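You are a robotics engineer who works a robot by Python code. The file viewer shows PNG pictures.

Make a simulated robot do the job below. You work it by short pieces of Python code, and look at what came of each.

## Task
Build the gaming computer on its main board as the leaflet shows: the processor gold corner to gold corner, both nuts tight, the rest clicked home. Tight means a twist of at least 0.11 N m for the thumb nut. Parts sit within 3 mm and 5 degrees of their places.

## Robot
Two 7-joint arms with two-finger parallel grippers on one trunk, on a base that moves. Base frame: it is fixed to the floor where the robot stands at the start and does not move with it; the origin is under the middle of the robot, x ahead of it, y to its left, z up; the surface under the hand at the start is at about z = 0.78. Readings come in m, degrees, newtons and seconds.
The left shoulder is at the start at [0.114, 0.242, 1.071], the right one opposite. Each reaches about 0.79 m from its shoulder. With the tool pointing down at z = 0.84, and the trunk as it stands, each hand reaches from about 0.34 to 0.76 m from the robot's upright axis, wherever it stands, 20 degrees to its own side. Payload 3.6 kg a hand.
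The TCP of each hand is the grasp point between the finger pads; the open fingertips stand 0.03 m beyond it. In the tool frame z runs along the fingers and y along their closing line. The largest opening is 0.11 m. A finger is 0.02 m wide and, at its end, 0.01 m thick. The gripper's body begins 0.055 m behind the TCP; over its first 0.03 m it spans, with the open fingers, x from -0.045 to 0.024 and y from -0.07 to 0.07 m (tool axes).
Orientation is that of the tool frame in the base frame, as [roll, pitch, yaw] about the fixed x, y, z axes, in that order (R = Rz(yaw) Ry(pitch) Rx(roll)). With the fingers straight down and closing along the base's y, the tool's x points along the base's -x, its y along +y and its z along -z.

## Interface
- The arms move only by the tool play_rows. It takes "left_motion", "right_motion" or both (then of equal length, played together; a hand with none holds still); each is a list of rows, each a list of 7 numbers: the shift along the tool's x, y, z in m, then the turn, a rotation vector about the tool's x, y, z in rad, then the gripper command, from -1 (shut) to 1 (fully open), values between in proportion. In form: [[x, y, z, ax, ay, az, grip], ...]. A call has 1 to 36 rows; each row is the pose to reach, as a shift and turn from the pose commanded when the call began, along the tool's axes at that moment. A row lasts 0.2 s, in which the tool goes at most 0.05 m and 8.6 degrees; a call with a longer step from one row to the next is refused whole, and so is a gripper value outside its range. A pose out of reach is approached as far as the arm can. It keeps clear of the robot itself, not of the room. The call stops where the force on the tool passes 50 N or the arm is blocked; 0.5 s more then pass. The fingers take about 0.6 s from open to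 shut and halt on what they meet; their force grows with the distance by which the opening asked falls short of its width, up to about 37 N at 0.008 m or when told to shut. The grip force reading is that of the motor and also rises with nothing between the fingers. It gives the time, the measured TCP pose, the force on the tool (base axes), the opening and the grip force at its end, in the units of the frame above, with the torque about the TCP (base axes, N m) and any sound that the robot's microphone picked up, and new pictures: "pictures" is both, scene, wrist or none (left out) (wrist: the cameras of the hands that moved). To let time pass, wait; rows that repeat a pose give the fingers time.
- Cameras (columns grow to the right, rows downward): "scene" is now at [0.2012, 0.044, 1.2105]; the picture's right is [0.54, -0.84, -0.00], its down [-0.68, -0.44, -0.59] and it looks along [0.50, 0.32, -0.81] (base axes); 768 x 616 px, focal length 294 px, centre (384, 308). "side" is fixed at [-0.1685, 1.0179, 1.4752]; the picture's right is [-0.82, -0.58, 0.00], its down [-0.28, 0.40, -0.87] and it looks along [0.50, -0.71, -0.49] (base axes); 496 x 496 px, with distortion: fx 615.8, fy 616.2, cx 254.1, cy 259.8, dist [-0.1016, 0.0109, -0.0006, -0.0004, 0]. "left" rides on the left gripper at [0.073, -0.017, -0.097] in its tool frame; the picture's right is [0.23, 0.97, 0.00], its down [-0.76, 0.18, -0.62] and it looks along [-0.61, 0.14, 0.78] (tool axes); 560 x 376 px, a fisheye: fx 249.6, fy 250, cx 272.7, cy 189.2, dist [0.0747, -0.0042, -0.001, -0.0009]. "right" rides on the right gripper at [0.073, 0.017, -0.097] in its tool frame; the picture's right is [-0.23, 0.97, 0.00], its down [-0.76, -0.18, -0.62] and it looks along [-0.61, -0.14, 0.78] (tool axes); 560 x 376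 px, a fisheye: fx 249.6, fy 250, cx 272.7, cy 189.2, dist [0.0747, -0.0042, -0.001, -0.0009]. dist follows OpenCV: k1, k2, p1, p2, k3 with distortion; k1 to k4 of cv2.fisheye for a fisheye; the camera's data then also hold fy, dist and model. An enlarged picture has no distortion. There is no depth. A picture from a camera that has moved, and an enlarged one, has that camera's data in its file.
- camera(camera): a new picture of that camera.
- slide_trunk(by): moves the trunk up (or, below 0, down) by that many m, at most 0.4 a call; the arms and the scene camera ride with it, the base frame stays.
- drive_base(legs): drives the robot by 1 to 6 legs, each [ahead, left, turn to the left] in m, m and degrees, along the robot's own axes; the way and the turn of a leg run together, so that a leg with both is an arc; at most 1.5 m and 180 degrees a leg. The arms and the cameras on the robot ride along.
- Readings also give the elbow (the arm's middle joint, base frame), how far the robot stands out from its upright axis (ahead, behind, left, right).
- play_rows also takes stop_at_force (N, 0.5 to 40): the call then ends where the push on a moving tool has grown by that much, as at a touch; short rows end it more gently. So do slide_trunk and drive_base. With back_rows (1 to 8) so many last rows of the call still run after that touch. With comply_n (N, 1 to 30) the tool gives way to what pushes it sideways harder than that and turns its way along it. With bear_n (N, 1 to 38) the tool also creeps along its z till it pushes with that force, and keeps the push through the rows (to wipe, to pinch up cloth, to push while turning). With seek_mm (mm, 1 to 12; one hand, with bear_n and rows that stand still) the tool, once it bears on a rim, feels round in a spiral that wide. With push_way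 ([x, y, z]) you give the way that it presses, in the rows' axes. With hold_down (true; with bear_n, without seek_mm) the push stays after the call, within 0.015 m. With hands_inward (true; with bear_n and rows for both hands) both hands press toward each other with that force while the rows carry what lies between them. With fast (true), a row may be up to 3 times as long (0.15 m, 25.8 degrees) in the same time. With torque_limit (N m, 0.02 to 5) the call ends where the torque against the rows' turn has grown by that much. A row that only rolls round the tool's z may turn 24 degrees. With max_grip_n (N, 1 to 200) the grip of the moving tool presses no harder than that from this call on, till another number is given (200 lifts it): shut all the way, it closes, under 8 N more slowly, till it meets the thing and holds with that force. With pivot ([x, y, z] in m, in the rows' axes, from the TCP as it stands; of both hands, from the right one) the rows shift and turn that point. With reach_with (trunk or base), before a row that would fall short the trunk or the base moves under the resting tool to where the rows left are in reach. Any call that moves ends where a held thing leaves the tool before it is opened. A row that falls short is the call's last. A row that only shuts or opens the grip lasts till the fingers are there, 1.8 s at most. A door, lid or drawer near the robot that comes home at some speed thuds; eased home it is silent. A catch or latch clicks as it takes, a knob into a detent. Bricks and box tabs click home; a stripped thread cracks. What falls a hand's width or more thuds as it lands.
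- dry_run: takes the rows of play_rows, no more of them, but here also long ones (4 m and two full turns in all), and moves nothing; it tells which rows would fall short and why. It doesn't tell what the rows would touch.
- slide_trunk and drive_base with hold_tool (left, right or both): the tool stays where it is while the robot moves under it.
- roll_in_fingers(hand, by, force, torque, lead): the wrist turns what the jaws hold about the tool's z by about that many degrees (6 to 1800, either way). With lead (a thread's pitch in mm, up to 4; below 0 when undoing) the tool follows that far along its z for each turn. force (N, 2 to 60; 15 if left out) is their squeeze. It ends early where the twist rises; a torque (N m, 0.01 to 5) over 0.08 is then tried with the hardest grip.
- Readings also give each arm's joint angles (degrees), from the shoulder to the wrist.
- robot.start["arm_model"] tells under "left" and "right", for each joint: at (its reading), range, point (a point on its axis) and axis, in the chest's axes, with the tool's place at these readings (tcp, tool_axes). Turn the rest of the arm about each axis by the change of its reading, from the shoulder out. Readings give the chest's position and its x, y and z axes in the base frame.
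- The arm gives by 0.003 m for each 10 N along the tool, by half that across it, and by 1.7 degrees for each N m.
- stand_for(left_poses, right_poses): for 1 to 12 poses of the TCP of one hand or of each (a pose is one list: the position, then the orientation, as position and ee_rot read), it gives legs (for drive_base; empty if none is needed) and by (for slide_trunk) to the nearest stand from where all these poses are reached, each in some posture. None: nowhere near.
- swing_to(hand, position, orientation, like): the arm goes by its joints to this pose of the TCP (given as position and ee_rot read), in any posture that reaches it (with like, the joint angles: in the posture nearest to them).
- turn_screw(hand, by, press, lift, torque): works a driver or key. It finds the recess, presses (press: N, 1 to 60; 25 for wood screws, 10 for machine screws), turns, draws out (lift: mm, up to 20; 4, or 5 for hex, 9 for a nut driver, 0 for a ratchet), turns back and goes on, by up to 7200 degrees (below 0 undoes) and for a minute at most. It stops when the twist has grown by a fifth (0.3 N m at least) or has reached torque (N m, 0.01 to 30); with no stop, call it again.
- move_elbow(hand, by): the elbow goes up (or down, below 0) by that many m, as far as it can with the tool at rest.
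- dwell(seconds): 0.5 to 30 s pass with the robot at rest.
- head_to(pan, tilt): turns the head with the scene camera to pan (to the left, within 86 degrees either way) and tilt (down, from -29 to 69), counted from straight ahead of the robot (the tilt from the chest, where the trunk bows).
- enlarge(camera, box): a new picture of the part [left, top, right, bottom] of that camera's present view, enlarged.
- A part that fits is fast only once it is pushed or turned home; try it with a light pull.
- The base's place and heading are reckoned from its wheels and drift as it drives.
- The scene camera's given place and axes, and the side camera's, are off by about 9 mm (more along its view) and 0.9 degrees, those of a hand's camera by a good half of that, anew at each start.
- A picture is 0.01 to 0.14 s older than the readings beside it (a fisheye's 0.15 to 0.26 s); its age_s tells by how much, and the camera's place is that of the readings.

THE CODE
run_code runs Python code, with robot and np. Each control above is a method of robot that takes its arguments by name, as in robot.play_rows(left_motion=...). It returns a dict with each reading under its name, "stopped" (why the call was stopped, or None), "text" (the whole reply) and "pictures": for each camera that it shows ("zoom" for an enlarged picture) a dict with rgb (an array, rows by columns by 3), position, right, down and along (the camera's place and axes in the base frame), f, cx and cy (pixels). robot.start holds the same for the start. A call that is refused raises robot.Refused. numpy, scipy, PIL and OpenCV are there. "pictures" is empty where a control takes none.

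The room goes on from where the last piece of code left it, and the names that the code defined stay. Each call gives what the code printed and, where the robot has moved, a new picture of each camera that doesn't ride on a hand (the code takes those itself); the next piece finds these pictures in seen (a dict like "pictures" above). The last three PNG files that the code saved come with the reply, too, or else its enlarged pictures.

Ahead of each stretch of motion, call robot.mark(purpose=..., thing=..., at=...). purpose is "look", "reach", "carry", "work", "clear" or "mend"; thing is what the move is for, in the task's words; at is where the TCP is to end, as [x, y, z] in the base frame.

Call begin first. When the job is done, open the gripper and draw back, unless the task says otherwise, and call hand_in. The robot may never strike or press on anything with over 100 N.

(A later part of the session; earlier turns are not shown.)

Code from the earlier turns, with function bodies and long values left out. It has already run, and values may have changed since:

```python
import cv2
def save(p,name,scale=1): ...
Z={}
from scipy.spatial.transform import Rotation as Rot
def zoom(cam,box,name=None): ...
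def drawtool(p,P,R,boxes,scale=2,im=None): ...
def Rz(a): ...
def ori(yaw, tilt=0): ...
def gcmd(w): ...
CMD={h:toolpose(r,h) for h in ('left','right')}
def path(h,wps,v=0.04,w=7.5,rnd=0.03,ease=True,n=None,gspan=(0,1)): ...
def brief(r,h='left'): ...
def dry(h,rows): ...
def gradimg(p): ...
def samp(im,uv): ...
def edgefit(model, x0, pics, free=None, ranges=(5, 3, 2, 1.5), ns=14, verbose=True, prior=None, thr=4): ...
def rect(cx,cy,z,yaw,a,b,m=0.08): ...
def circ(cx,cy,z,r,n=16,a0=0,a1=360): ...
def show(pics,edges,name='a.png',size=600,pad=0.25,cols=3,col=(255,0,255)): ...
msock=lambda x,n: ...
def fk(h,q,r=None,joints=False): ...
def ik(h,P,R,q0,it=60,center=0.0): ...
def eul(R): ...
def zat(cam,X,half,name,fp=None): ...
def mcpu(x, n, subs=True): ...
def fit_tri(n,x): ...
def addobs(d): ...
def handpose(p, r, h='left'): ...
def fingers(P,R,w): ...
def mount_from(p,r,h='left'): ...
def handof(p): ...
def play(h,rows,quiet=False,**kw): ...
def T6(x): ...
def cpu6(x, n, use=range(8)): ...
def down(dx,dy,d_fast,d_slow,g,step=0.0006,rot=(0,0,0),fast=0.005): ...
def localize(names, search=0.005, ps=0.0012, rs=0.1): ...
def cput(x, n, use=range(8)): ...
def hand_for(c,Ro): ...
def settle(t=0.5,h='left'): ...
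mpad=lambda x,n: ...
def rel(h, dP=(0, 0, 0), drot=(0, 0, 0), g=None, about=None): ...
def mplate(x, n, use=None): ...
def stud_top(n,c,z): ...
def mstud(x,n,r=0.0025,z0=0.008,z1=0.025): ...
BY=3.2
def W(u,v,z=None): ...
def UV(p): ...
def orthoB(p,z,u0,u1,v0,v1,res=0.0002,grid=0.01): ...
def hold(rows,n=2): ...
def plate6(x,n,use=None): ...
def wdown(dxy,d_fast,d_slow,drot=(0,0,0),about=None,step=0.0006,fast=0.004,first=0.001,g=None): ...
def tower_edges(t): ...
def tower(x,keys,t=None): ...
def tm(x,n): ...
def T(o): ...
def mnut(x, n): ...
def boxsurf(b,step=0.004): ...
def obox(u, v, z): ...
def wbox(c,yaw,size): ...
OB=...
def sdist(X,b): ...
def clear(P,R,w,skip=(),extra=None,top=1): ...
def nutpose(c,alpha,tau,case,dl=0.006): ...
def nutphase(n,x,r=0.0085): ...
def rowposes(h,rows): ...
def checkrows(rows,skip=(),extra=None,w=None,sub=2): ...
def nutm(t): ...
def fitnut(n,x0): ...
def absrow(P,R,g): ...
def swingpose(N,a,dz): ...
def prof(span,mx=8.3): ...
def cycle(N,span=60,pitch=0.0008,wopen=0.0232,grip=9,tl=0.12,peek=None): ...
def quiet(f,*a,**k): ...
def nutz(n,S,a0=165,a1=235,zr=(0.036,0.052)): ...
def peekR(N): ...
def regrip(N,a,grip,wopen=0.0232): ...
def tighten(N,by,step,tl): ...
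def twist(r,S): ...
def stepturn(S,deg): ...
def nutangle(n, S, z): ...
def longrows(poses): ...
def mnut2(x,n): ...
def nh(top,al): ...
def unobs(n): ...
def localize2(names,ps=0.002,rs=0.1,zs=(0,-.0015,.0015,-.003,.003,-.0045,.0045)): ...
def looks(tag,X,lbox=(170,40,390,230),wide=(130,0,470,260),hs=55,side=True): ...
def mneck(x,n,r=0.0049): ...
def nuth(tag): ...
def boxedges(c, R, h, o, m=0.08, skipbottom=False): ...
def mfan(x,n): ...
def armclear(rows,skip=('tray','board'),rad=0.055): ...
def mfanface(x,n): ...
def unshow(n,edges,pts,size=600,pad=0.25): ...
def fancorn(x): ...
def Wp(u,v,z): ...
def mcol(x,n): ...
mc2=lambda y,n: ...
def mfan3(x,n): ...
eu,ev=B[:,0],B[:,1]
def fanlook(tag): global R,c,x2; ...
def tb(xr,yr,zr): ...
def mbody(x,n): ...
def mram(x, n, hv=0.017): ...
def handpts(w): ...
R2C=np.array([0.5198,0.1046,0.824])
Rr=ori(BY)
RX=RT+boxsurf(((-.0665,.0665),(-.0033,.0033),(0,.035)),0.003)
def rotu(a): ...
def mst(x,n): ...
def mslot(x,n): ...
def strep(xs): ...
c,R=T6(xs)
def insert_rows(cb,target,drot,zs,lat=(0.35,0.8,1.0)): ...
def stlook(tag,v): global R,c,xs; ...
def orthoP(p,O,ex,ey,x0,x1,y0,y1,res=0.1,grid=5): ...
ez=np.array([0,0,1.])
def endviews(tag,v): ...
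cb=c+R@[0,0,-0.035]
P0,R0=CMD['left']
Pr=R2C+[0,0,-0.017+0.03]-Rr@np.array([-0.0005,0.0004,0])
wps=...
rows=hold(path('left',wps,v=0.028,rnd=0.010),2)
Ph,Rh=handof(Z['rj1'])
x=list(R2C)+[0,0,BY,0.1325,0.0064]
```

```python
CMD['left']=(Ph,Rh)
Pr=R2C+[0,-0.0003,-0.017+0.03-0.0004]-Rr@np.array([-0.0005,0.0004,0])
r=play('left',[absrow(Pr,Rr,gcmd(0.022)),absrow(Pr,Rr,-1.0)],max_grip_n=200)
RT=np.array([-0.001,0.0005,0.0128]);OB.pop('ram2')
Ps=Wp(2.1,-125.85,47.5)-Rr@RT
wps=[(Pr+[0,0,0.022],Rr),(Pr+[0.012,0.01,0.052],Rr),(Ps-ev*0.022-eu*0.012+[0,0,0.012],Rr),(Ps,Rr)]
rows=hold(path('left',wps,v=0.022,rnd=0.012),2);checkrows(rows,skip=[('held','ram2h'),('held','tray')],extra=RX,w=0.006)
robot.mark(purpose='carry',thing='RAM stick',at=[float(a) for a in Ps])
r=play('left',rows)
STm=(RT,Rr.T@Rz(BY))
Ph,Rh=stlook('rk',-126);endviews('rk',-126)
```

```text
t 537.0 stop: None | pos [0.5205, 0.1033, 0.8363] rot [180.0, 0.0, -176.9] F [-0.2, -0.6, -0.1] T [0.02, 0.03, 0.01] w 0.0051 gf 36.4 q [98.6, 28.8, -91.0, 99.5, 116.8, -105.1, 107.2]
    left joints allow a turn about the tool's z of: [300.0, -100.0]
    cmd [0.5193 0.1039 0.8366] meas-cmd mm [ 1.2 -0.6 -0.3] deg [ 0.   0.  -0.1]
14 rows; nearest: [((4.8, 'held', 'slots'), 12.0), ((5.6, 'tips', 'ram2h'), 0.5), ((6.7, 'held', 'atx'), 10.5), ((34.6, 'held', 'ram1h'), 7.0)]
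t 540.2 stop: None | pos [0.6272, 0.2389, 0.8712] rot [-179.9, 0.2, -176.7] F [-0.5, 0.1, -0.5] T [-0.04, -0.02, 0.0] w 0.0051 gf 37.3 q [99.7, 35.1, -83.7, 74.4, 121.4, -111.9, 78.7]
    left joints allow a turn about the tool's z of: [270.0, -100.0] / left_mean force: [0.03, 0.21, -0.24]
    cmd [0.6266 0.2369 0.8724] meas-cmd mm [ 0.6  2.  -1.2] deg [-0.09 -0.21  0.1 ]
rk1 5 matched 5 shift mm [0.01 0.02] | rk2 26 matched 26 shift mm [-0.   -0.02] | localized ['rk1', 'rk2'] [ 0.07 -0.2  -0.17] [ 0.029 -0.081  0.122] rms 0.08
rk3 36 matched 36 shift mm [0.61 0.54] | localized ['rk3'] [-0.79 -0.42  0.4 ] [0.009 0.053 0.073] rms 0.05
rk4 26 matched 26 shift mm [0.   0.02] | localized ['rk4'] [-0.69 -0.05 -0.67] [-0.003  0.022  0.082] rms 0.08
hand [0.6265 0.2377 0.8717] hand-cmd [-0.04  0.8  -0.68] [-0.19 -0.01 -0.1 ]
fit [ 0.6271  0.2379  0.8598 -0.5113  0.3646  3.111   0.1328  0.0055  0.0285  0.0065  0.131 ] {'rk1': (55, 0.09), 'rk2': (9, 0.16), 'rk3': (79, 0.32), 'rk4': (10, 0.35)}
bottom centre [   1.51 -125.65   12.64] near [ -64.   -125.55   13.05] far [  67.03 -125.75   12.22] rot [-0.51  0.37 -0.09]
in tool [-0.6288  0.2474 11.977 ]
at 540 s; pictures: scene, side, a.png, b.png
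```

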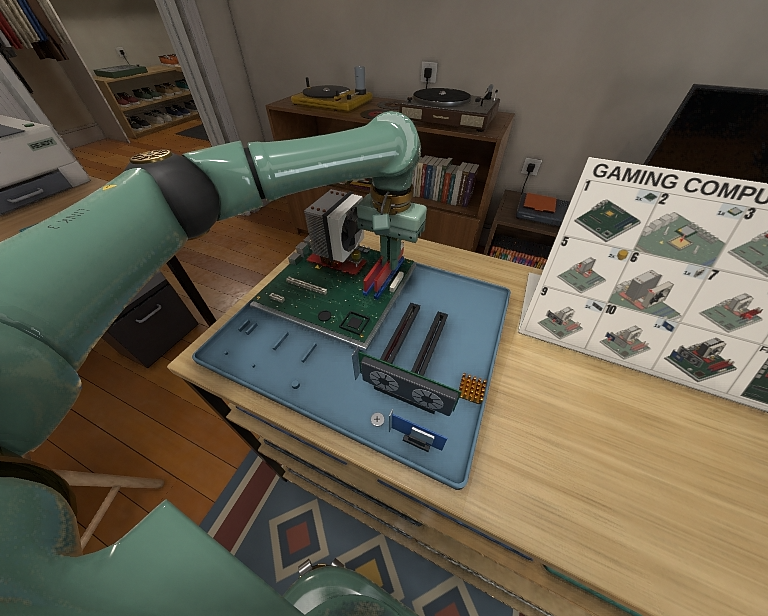

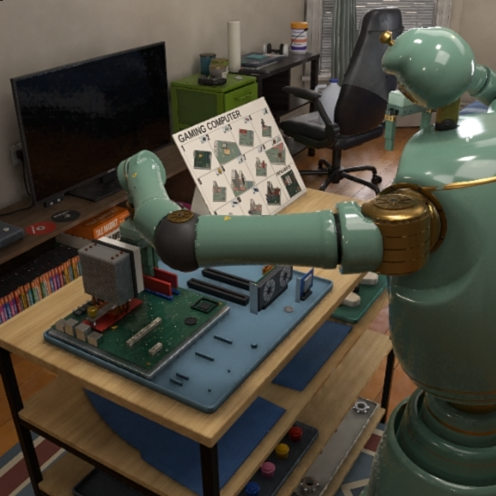

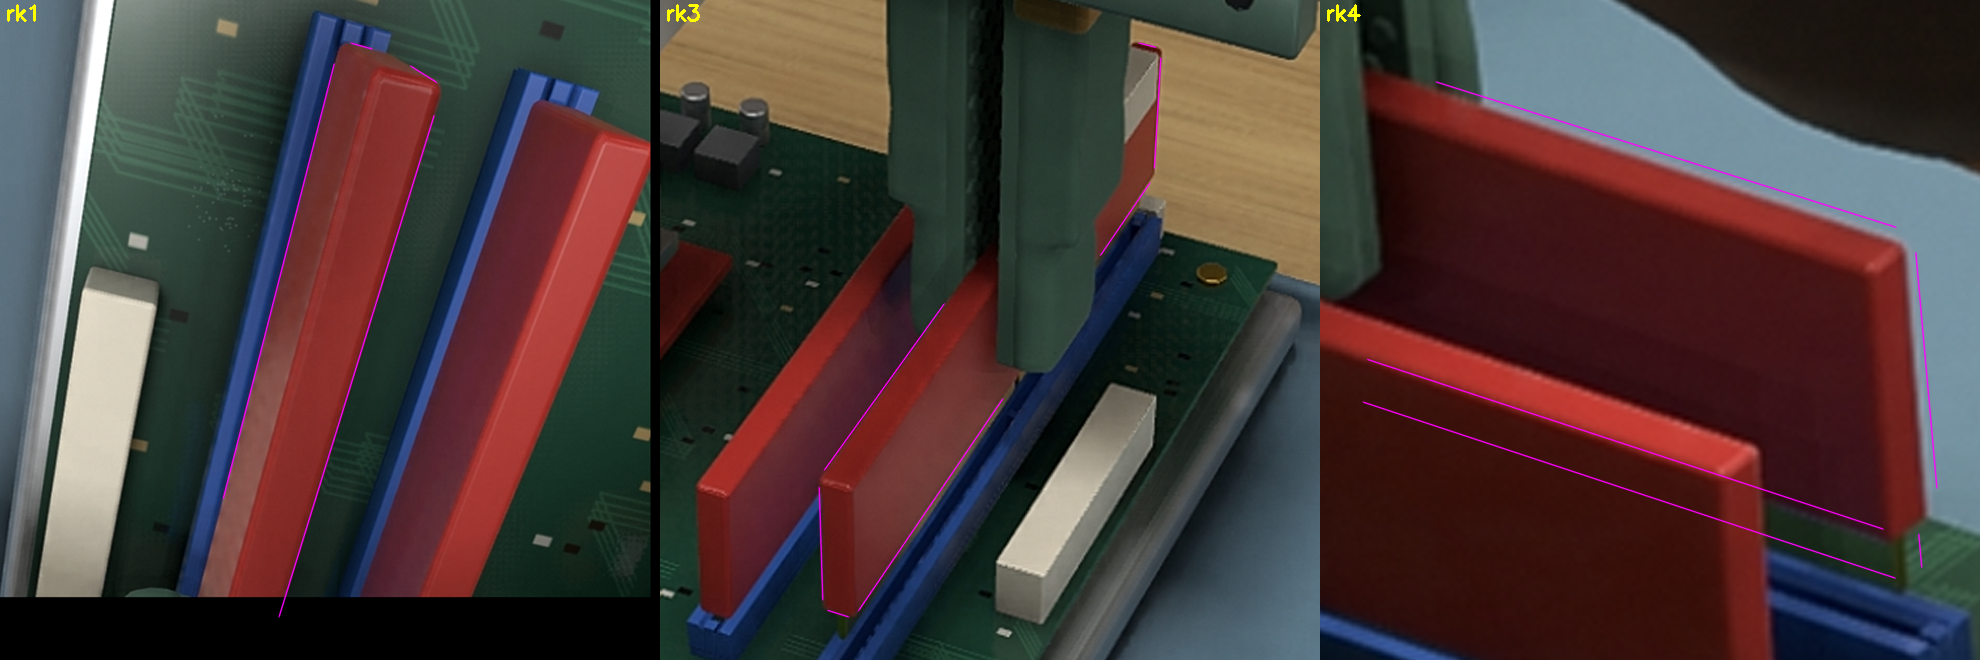

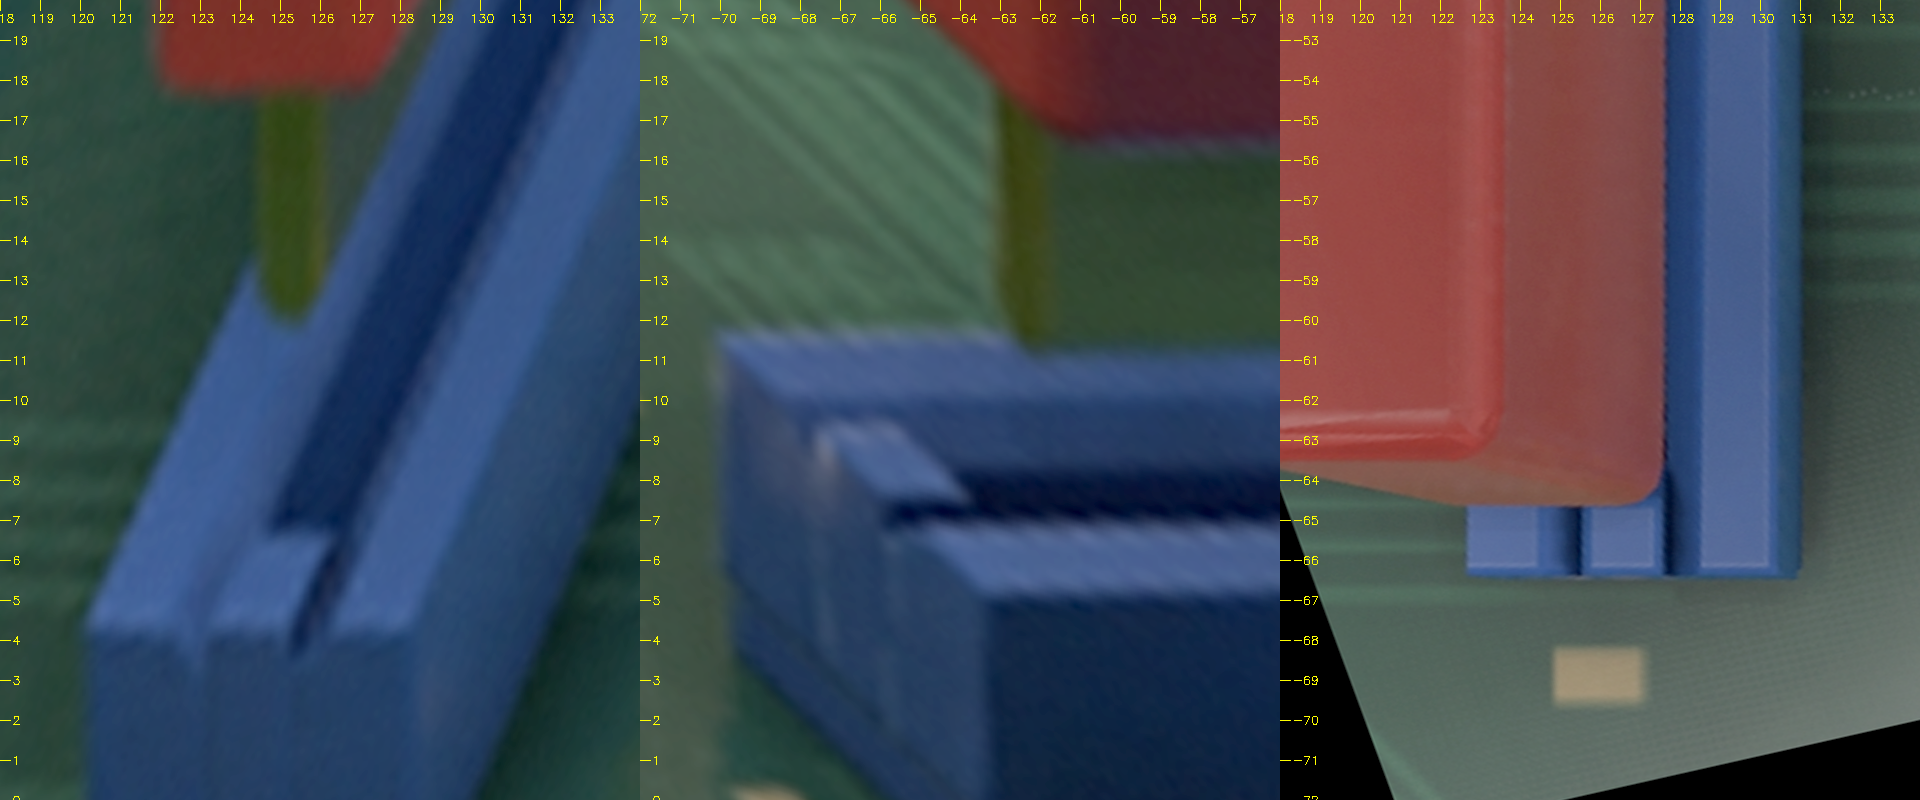

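```python
CMD['left']=(Ph,Rh);cb=c+R@[0,0,-0.035]
rows=hold([rel('left',(eu*0.0002-ev*0.0006)*k+[0,0,-z/1000],(0.25*eu-0.25*ev+0.1*ez)*k,about=cb) for k,z in ((0.5,0.6),(1,1.8),(1,3.2),(1,4.6),(1,6),(1,7.4),(1,8.8),(1,10.2),(1,11.6),(1,13))],2)
robot.mark(purpose='work',thing='RAM stick',at=[float(a) for a in Ph-[0,0,0.0095]])
r=play('left',rows)
Ph,Rh=stlook('rl',-126);endviews('rl',-126)
```

```text
t 542.7 stop: None | pos [0.6265, 0.2371, 0.8662] rot [179.8, 0.5, -176.5] F [0.2, 2.6, 13.7] T [0.15, 0.02, 0.04] w 0.0051 gf 36.9 q [99.0, 35.0, -83.8, 74.5, 120.0, -111.0, 78.7]
    left joints allow a turn about the tool's z of: [270.0, -100.0] / left_mean force: [0.79, 2.46, 13.19]
    cmd [0.6266 0.2369 0.8587] meas-cmd mm [-0.1  0.2  7.5] deg [ 0.15 -0.25  0.3 ]
rl1 5 matched 5 shift mm [0.01 0.02] | rl2 25 matched 25 shift mm [-0.01 -0.03] | localized ['rl1', 'rl2'] [ 1.38  0.73 -0.55] [ 0.083 -0.069  0.069] rms 0.08
rl3 36 matched 36 shift mm [0.62 0.49] | localized ['rl3'] [-0.83 -0.44  0.4 ] [0.007 0.061 0.067] rms 0.04
rl4 25 matched 25 shift mm [0.01 0.  ] | localized ['rl4'] [-0.66 -0.02 -0.64] [-0.002  0.02   0.085] rms 0.08
hand [0.6266 0.237  0.8661] hand-cmd [0.01 0.13 7.36] [-0.01 -0.15  0.14]
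fit [ 0.6272  0.2375  0.8533 -0.3212 -0.1647  3.2843  0.1328  0.0055  0.0285  0.0065  0.131 ] {'rl1': (55, 0.11), 'rl2': (9, 0.45), 'rl3': (88, 0.26), 'rl4': (32, 0.79)}
bottom centre [   1.94 -125.99    6.14] near [ -63.58 -126.09    5.96] far [  67.45 -125.9     6.33] rot [-0.32 -0.16  0.08]
in tool [-0.6338  0.4088 12.8331]
at 543 s; pictures: scene, side, a.png, b.png
```

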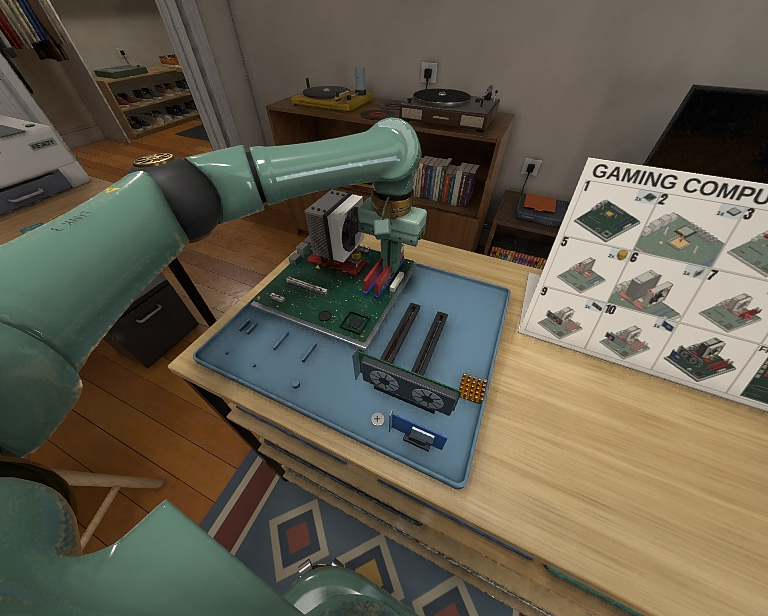

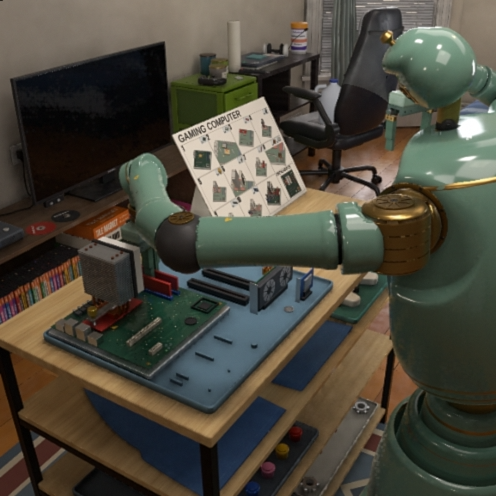

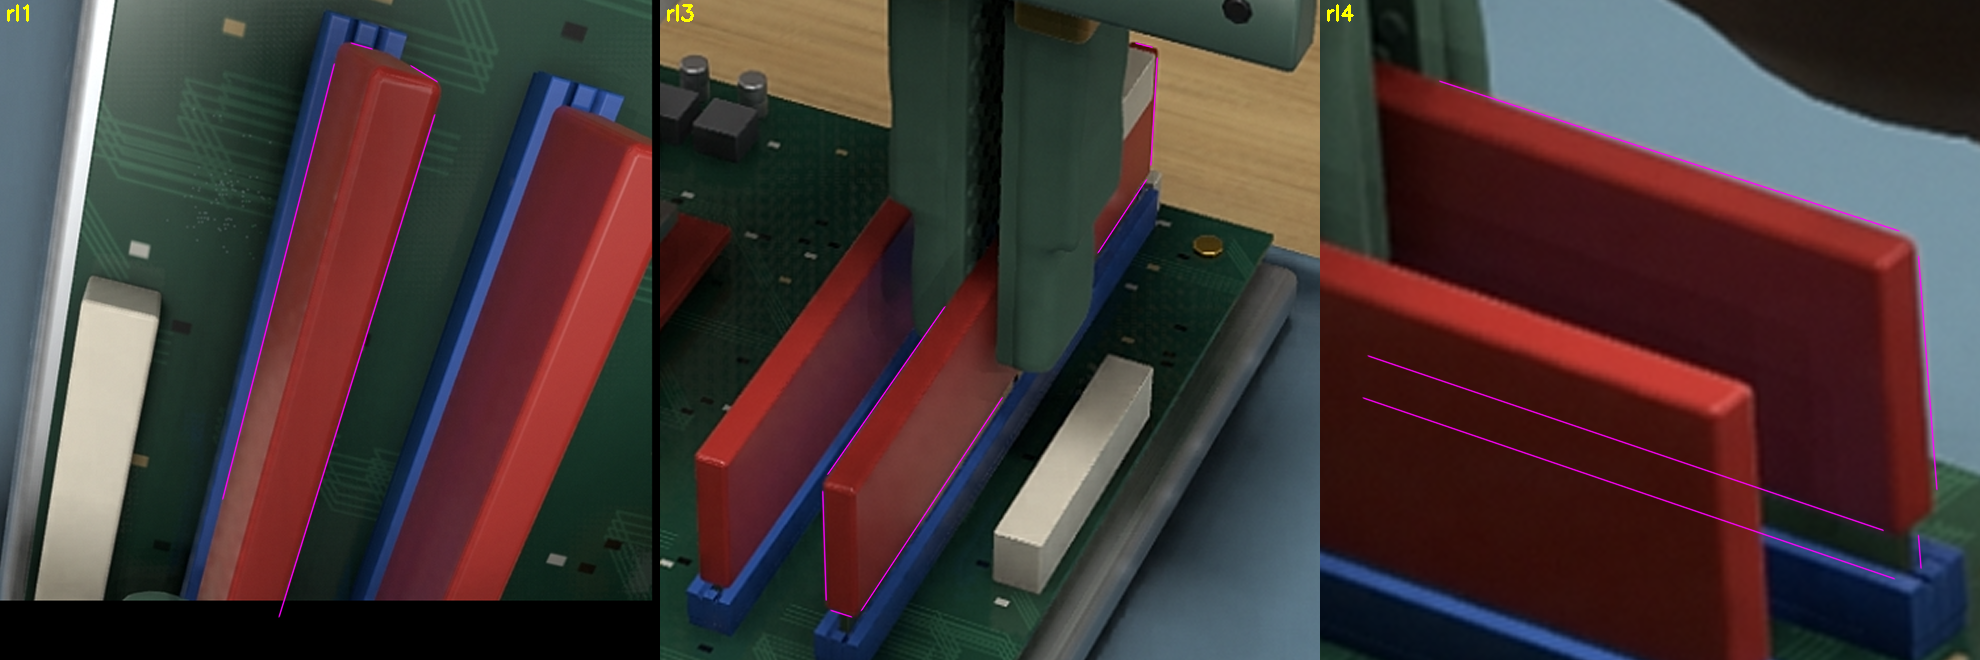

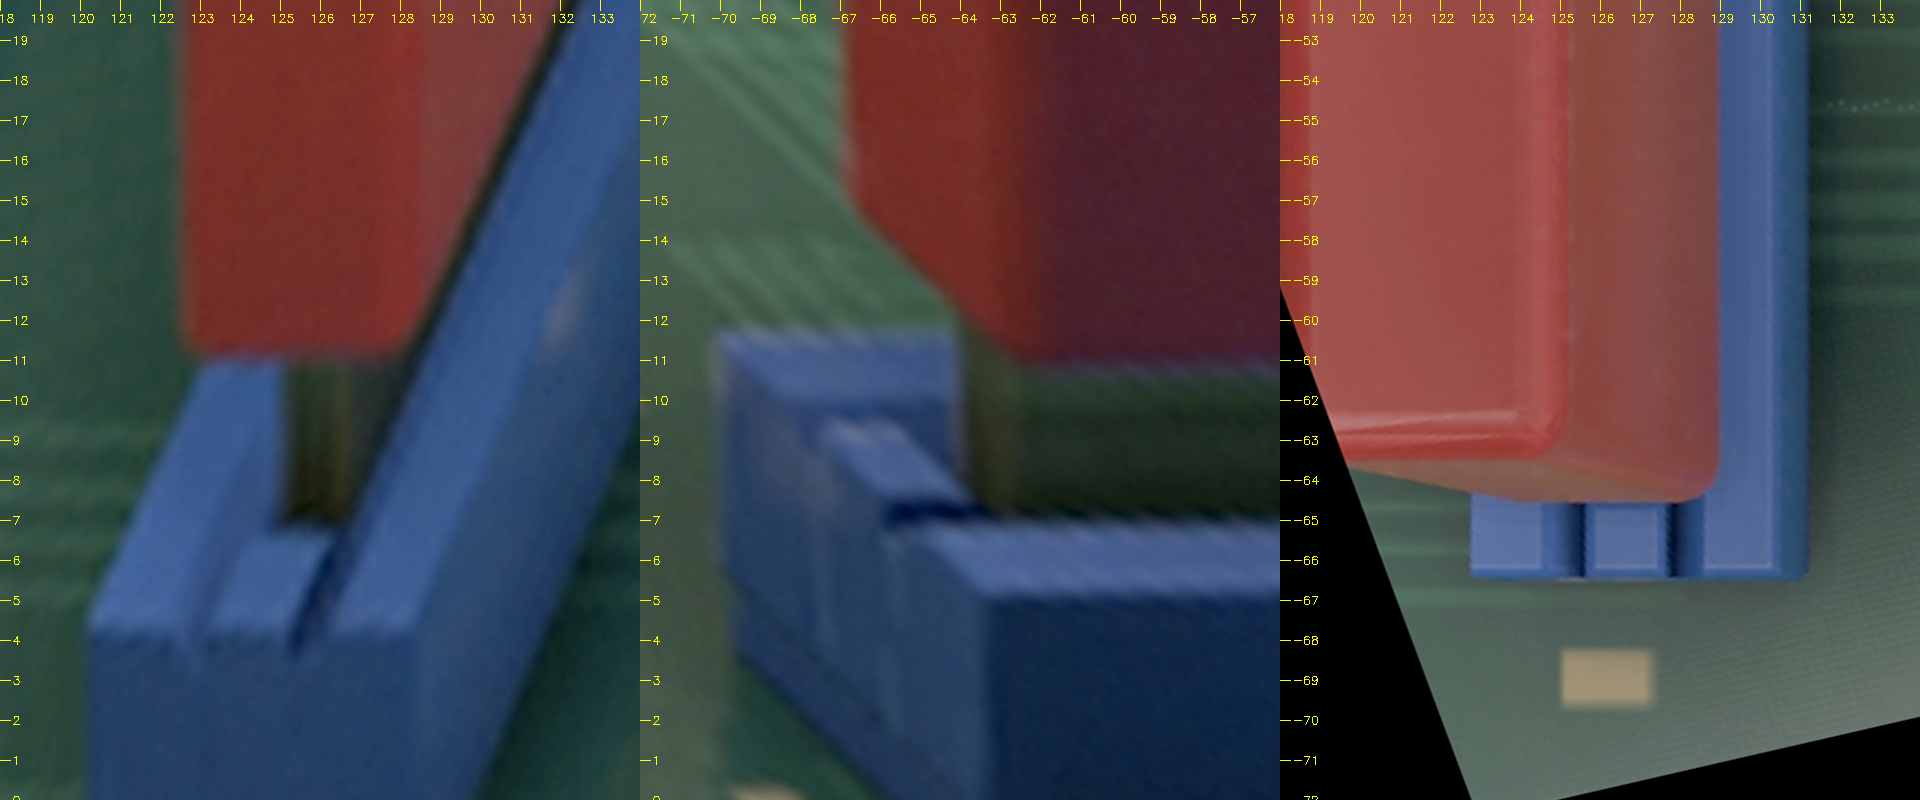

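```python
rows=hold([rel('left',ev*0.0006*k+[0,0,-0.008*k]) for k in np.arange(1,7)/6],2)
r=play('left',rows)
Ph,Rh=stlook('rm',-126);endviews('rm',-126)
if 'snap' in r['text']:
    dz=Ph[2]-CMD['left'][0][2]+0.0004
    robot.mark(purpose='clear',thing='RAM stick',at=[float(a) for a in Ph+[0,0,0.025]])
    r=play('left',hold([rel('left',np.array([0,0,dz])*k) for k in (0.3,0.7,1.0)],1))
```

```text
t 544.4 stop: None | pos [0.6273, 0.2384, 0.8615] rot [179.9, 0.1, -176.6] F [2.5, 4.1, 22.7] T [0.13, 0.29, 0.0] w 0.0051 gf 36.6 q [98.5, 34.6, -83.7, 73.7, 119.9, -110.8, 78.1]
    left joints allow a turn about the tool's z of: [270.0, -100.0] / heard: snap / left_mean force: [1.93, 3.7, 22.08]
    cmd [0.6265 0.2375 0.8507] meas-cmd mm [ 0.8  0.9 10.8] deg [0.03 0.15 0.2 ]
rm1 5 matched 5 shift mm [0.01 0.01] | rm2 24 matched 23 shift mm [-0.01 -0.03] | localized ['rm1', 'rm2'] [-0.25 -0.06 -0.87] [0.097 0.018 0.003] rms 0.08
rm3 36 matched 36 shift mm [0.64 0.57] | localized ['rm3'] [-0.84 -0.47  0.46] [0.008 0.056 0.071] rms 0.04
rm4 25 matched 25 shift mm [0.01 0.02] | localized ['rm4'] [-0.62 -0.03 -0.67] [-0.002  0.017  0.081] rms 0.08
hand [0.6271 0.2371 0.8624] hand-cmd [ 0.61 -0.4  11.62] [-0.11  0.22  0.17]
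fit [ 0.6278  0.2375  0.8496 -0.2818  0.2404  3.3292  0.1328  0.0055  0.0285  0.0065  0.131 ] {'rm1': (55, 0.15), 'rm2': (9, 0.15), 'rm3': (98, 0.19), 'rm4': (28, 0.92)}
bottom centre [   2.18 -125.96    2.46] near [ -63.33 -126.1     2.73] far [  67.7  -125.81    2.18] rot [-0.28  0.24  0.13]
in tool [-0.6351  0.4065 12.7775]
t 545.3 stop: None | pos [0.6273, 0.2384, 0.8616] rot [179.9, 0.1, -176.6] F [1.8, 0.5, -1.6] T [0.03, -0.25, 0.01] w 0.0051 gf 37.4 q [98.8, 34.9, -83.8, 74.4, 120.1, -110.9, 78.6]
    left joints allow a turn about the tool's z of: [270.0, -100.0]
    cmd [0.6265 0.2375 0.8628] meas-cmd mm [ 0.8  0.9 -1.2] deg [0.03 0.15 0.2 ]
at 545 s; pictures: scene, side, a.png, b.png
```

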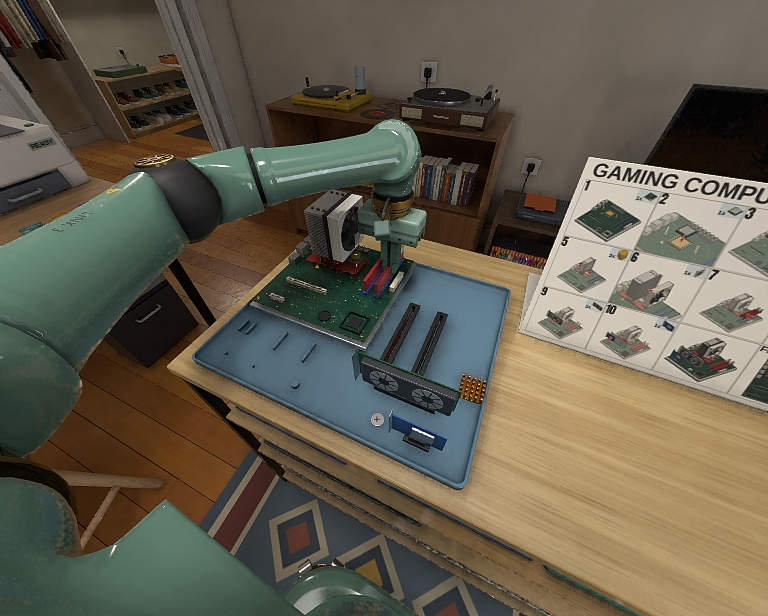

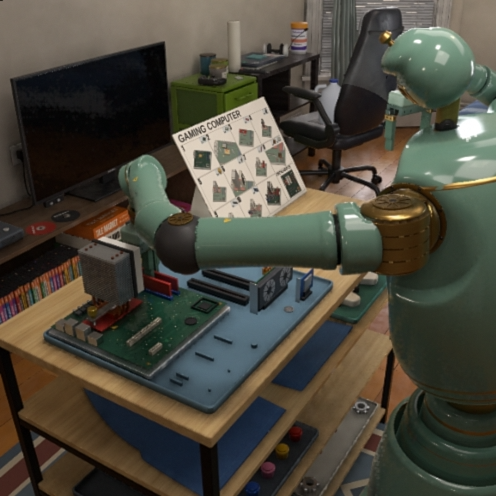

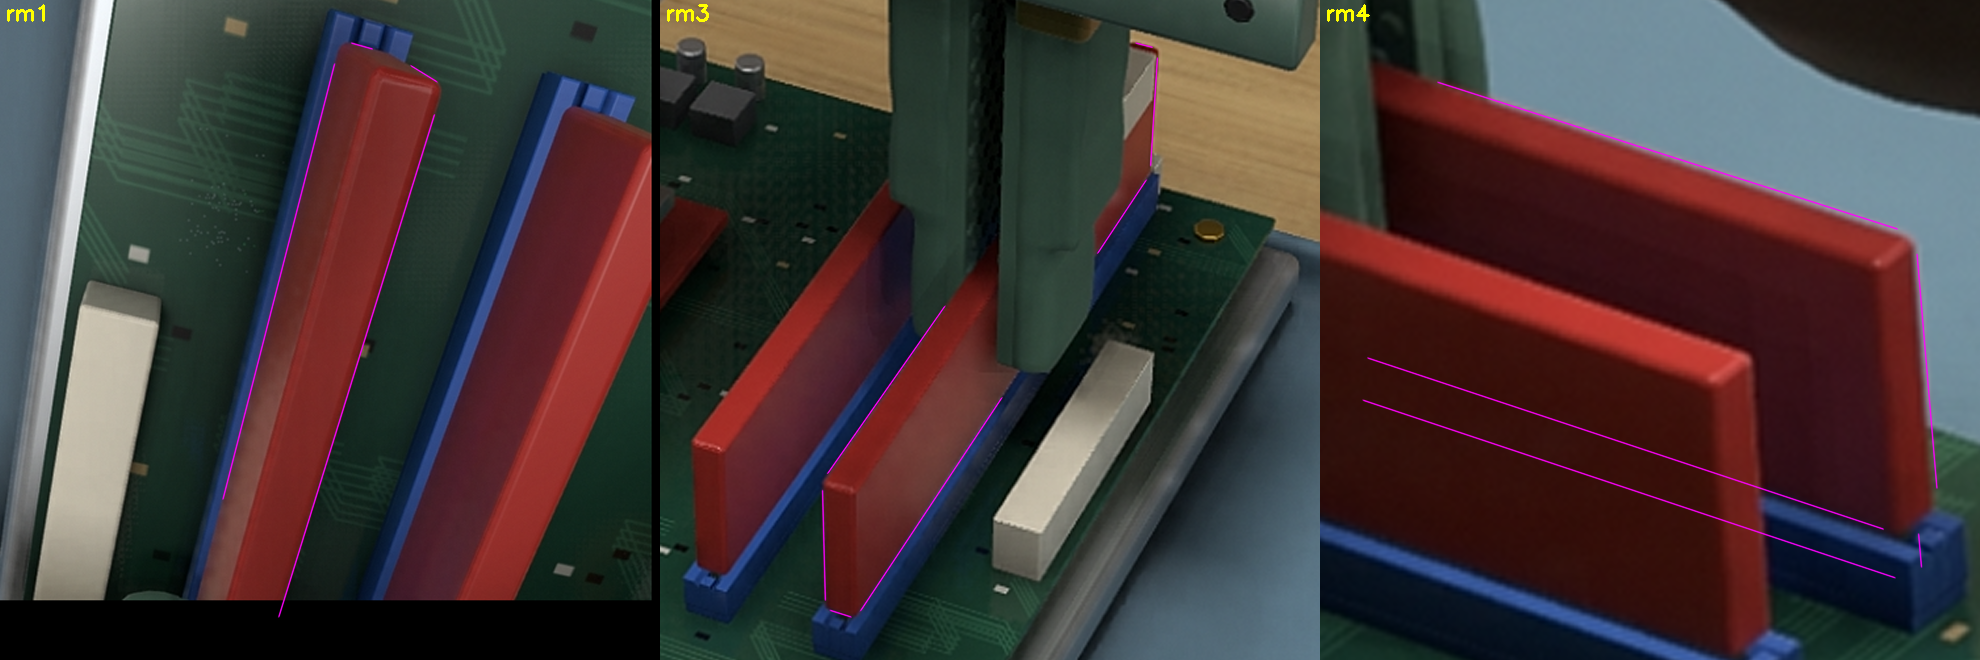

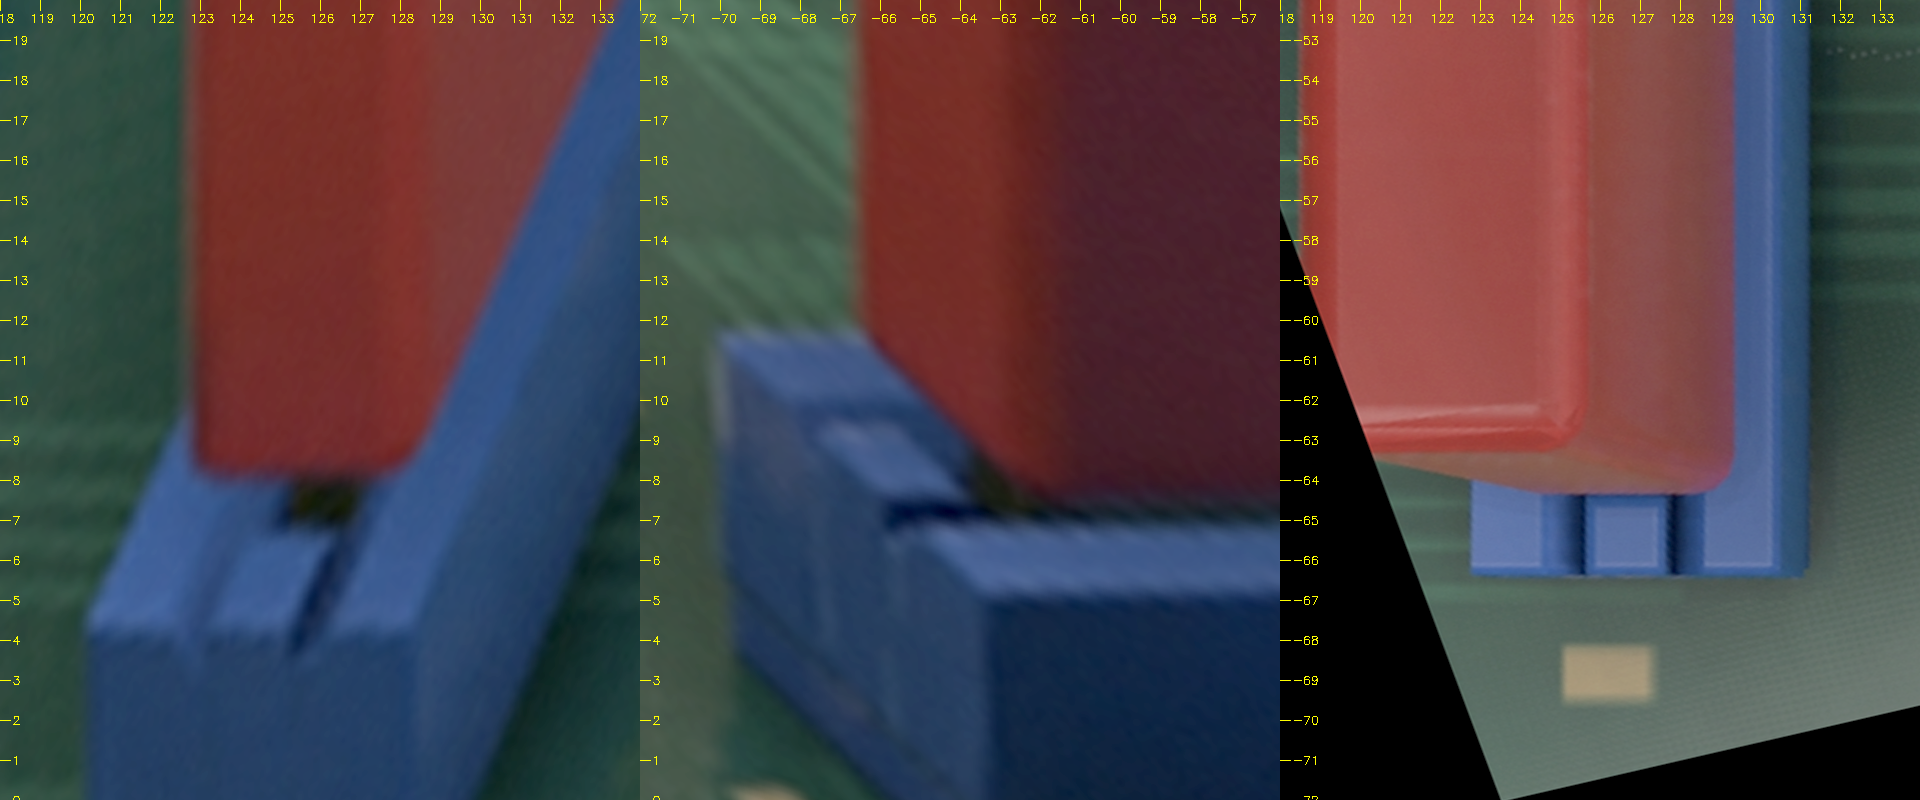

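```python
OB['ram2']=obox((-64.5,68.9),(-129.2,-122.6),(8,37.6))
save(np.hstack([Z['leaf3']['rgb'],Z['leafF']['rgb']]),'a.png',1.2)
save(np.hstack([Z['leaf']['rgb'],Z['leaf2']['rgb']]),'b.png',1.2)
zat('scene',Wp(-130,-100,0),50,'ha3');zat('side',Wp(-130,-100,0),45,'ha4')
localize(['ha3']);localize(['ha4'])
zat('scene',(0.472,0.015,0.80),30,'hs3');zat('side',(0.472,0.015,0.80),25,'hs4')
zat('scene',(0.362,0.10,0.80),50,'co3');zat('side',(0.362,0.10,0.80),35,'co4')
zat('scene',(0.41,0.11,0.83),64,'gp3');zat('side',(0.41,0.11,0.83),42,'gp4')
r_=lambda n:cv2.resize(Z[n]['rgb'],(640,int(640*Z[n]['rgb'].shape[0]/Z[n]['rgb'].shape[1])))
save(np.hstack([np.vstack([r_(k+'3'),r_(k+'4')]) for k in('hs','co','gp')]),'c.png')
```

```text
ha3 55 matched 55 shift mm [0.63 0.66]
localized ['ha3'] [-0.85 -0.4   0.62] [0.014 0.05  0.068] rms 0.04
ha4 26 matched 26 shift mm [ 0.03 -0.01]
localized ['ha4'] [-1.25  0.09 -0.88] [0.003 0.049 0.099] rms 0.06
at 545 s; pictures: a.png, b.png, c.png
```

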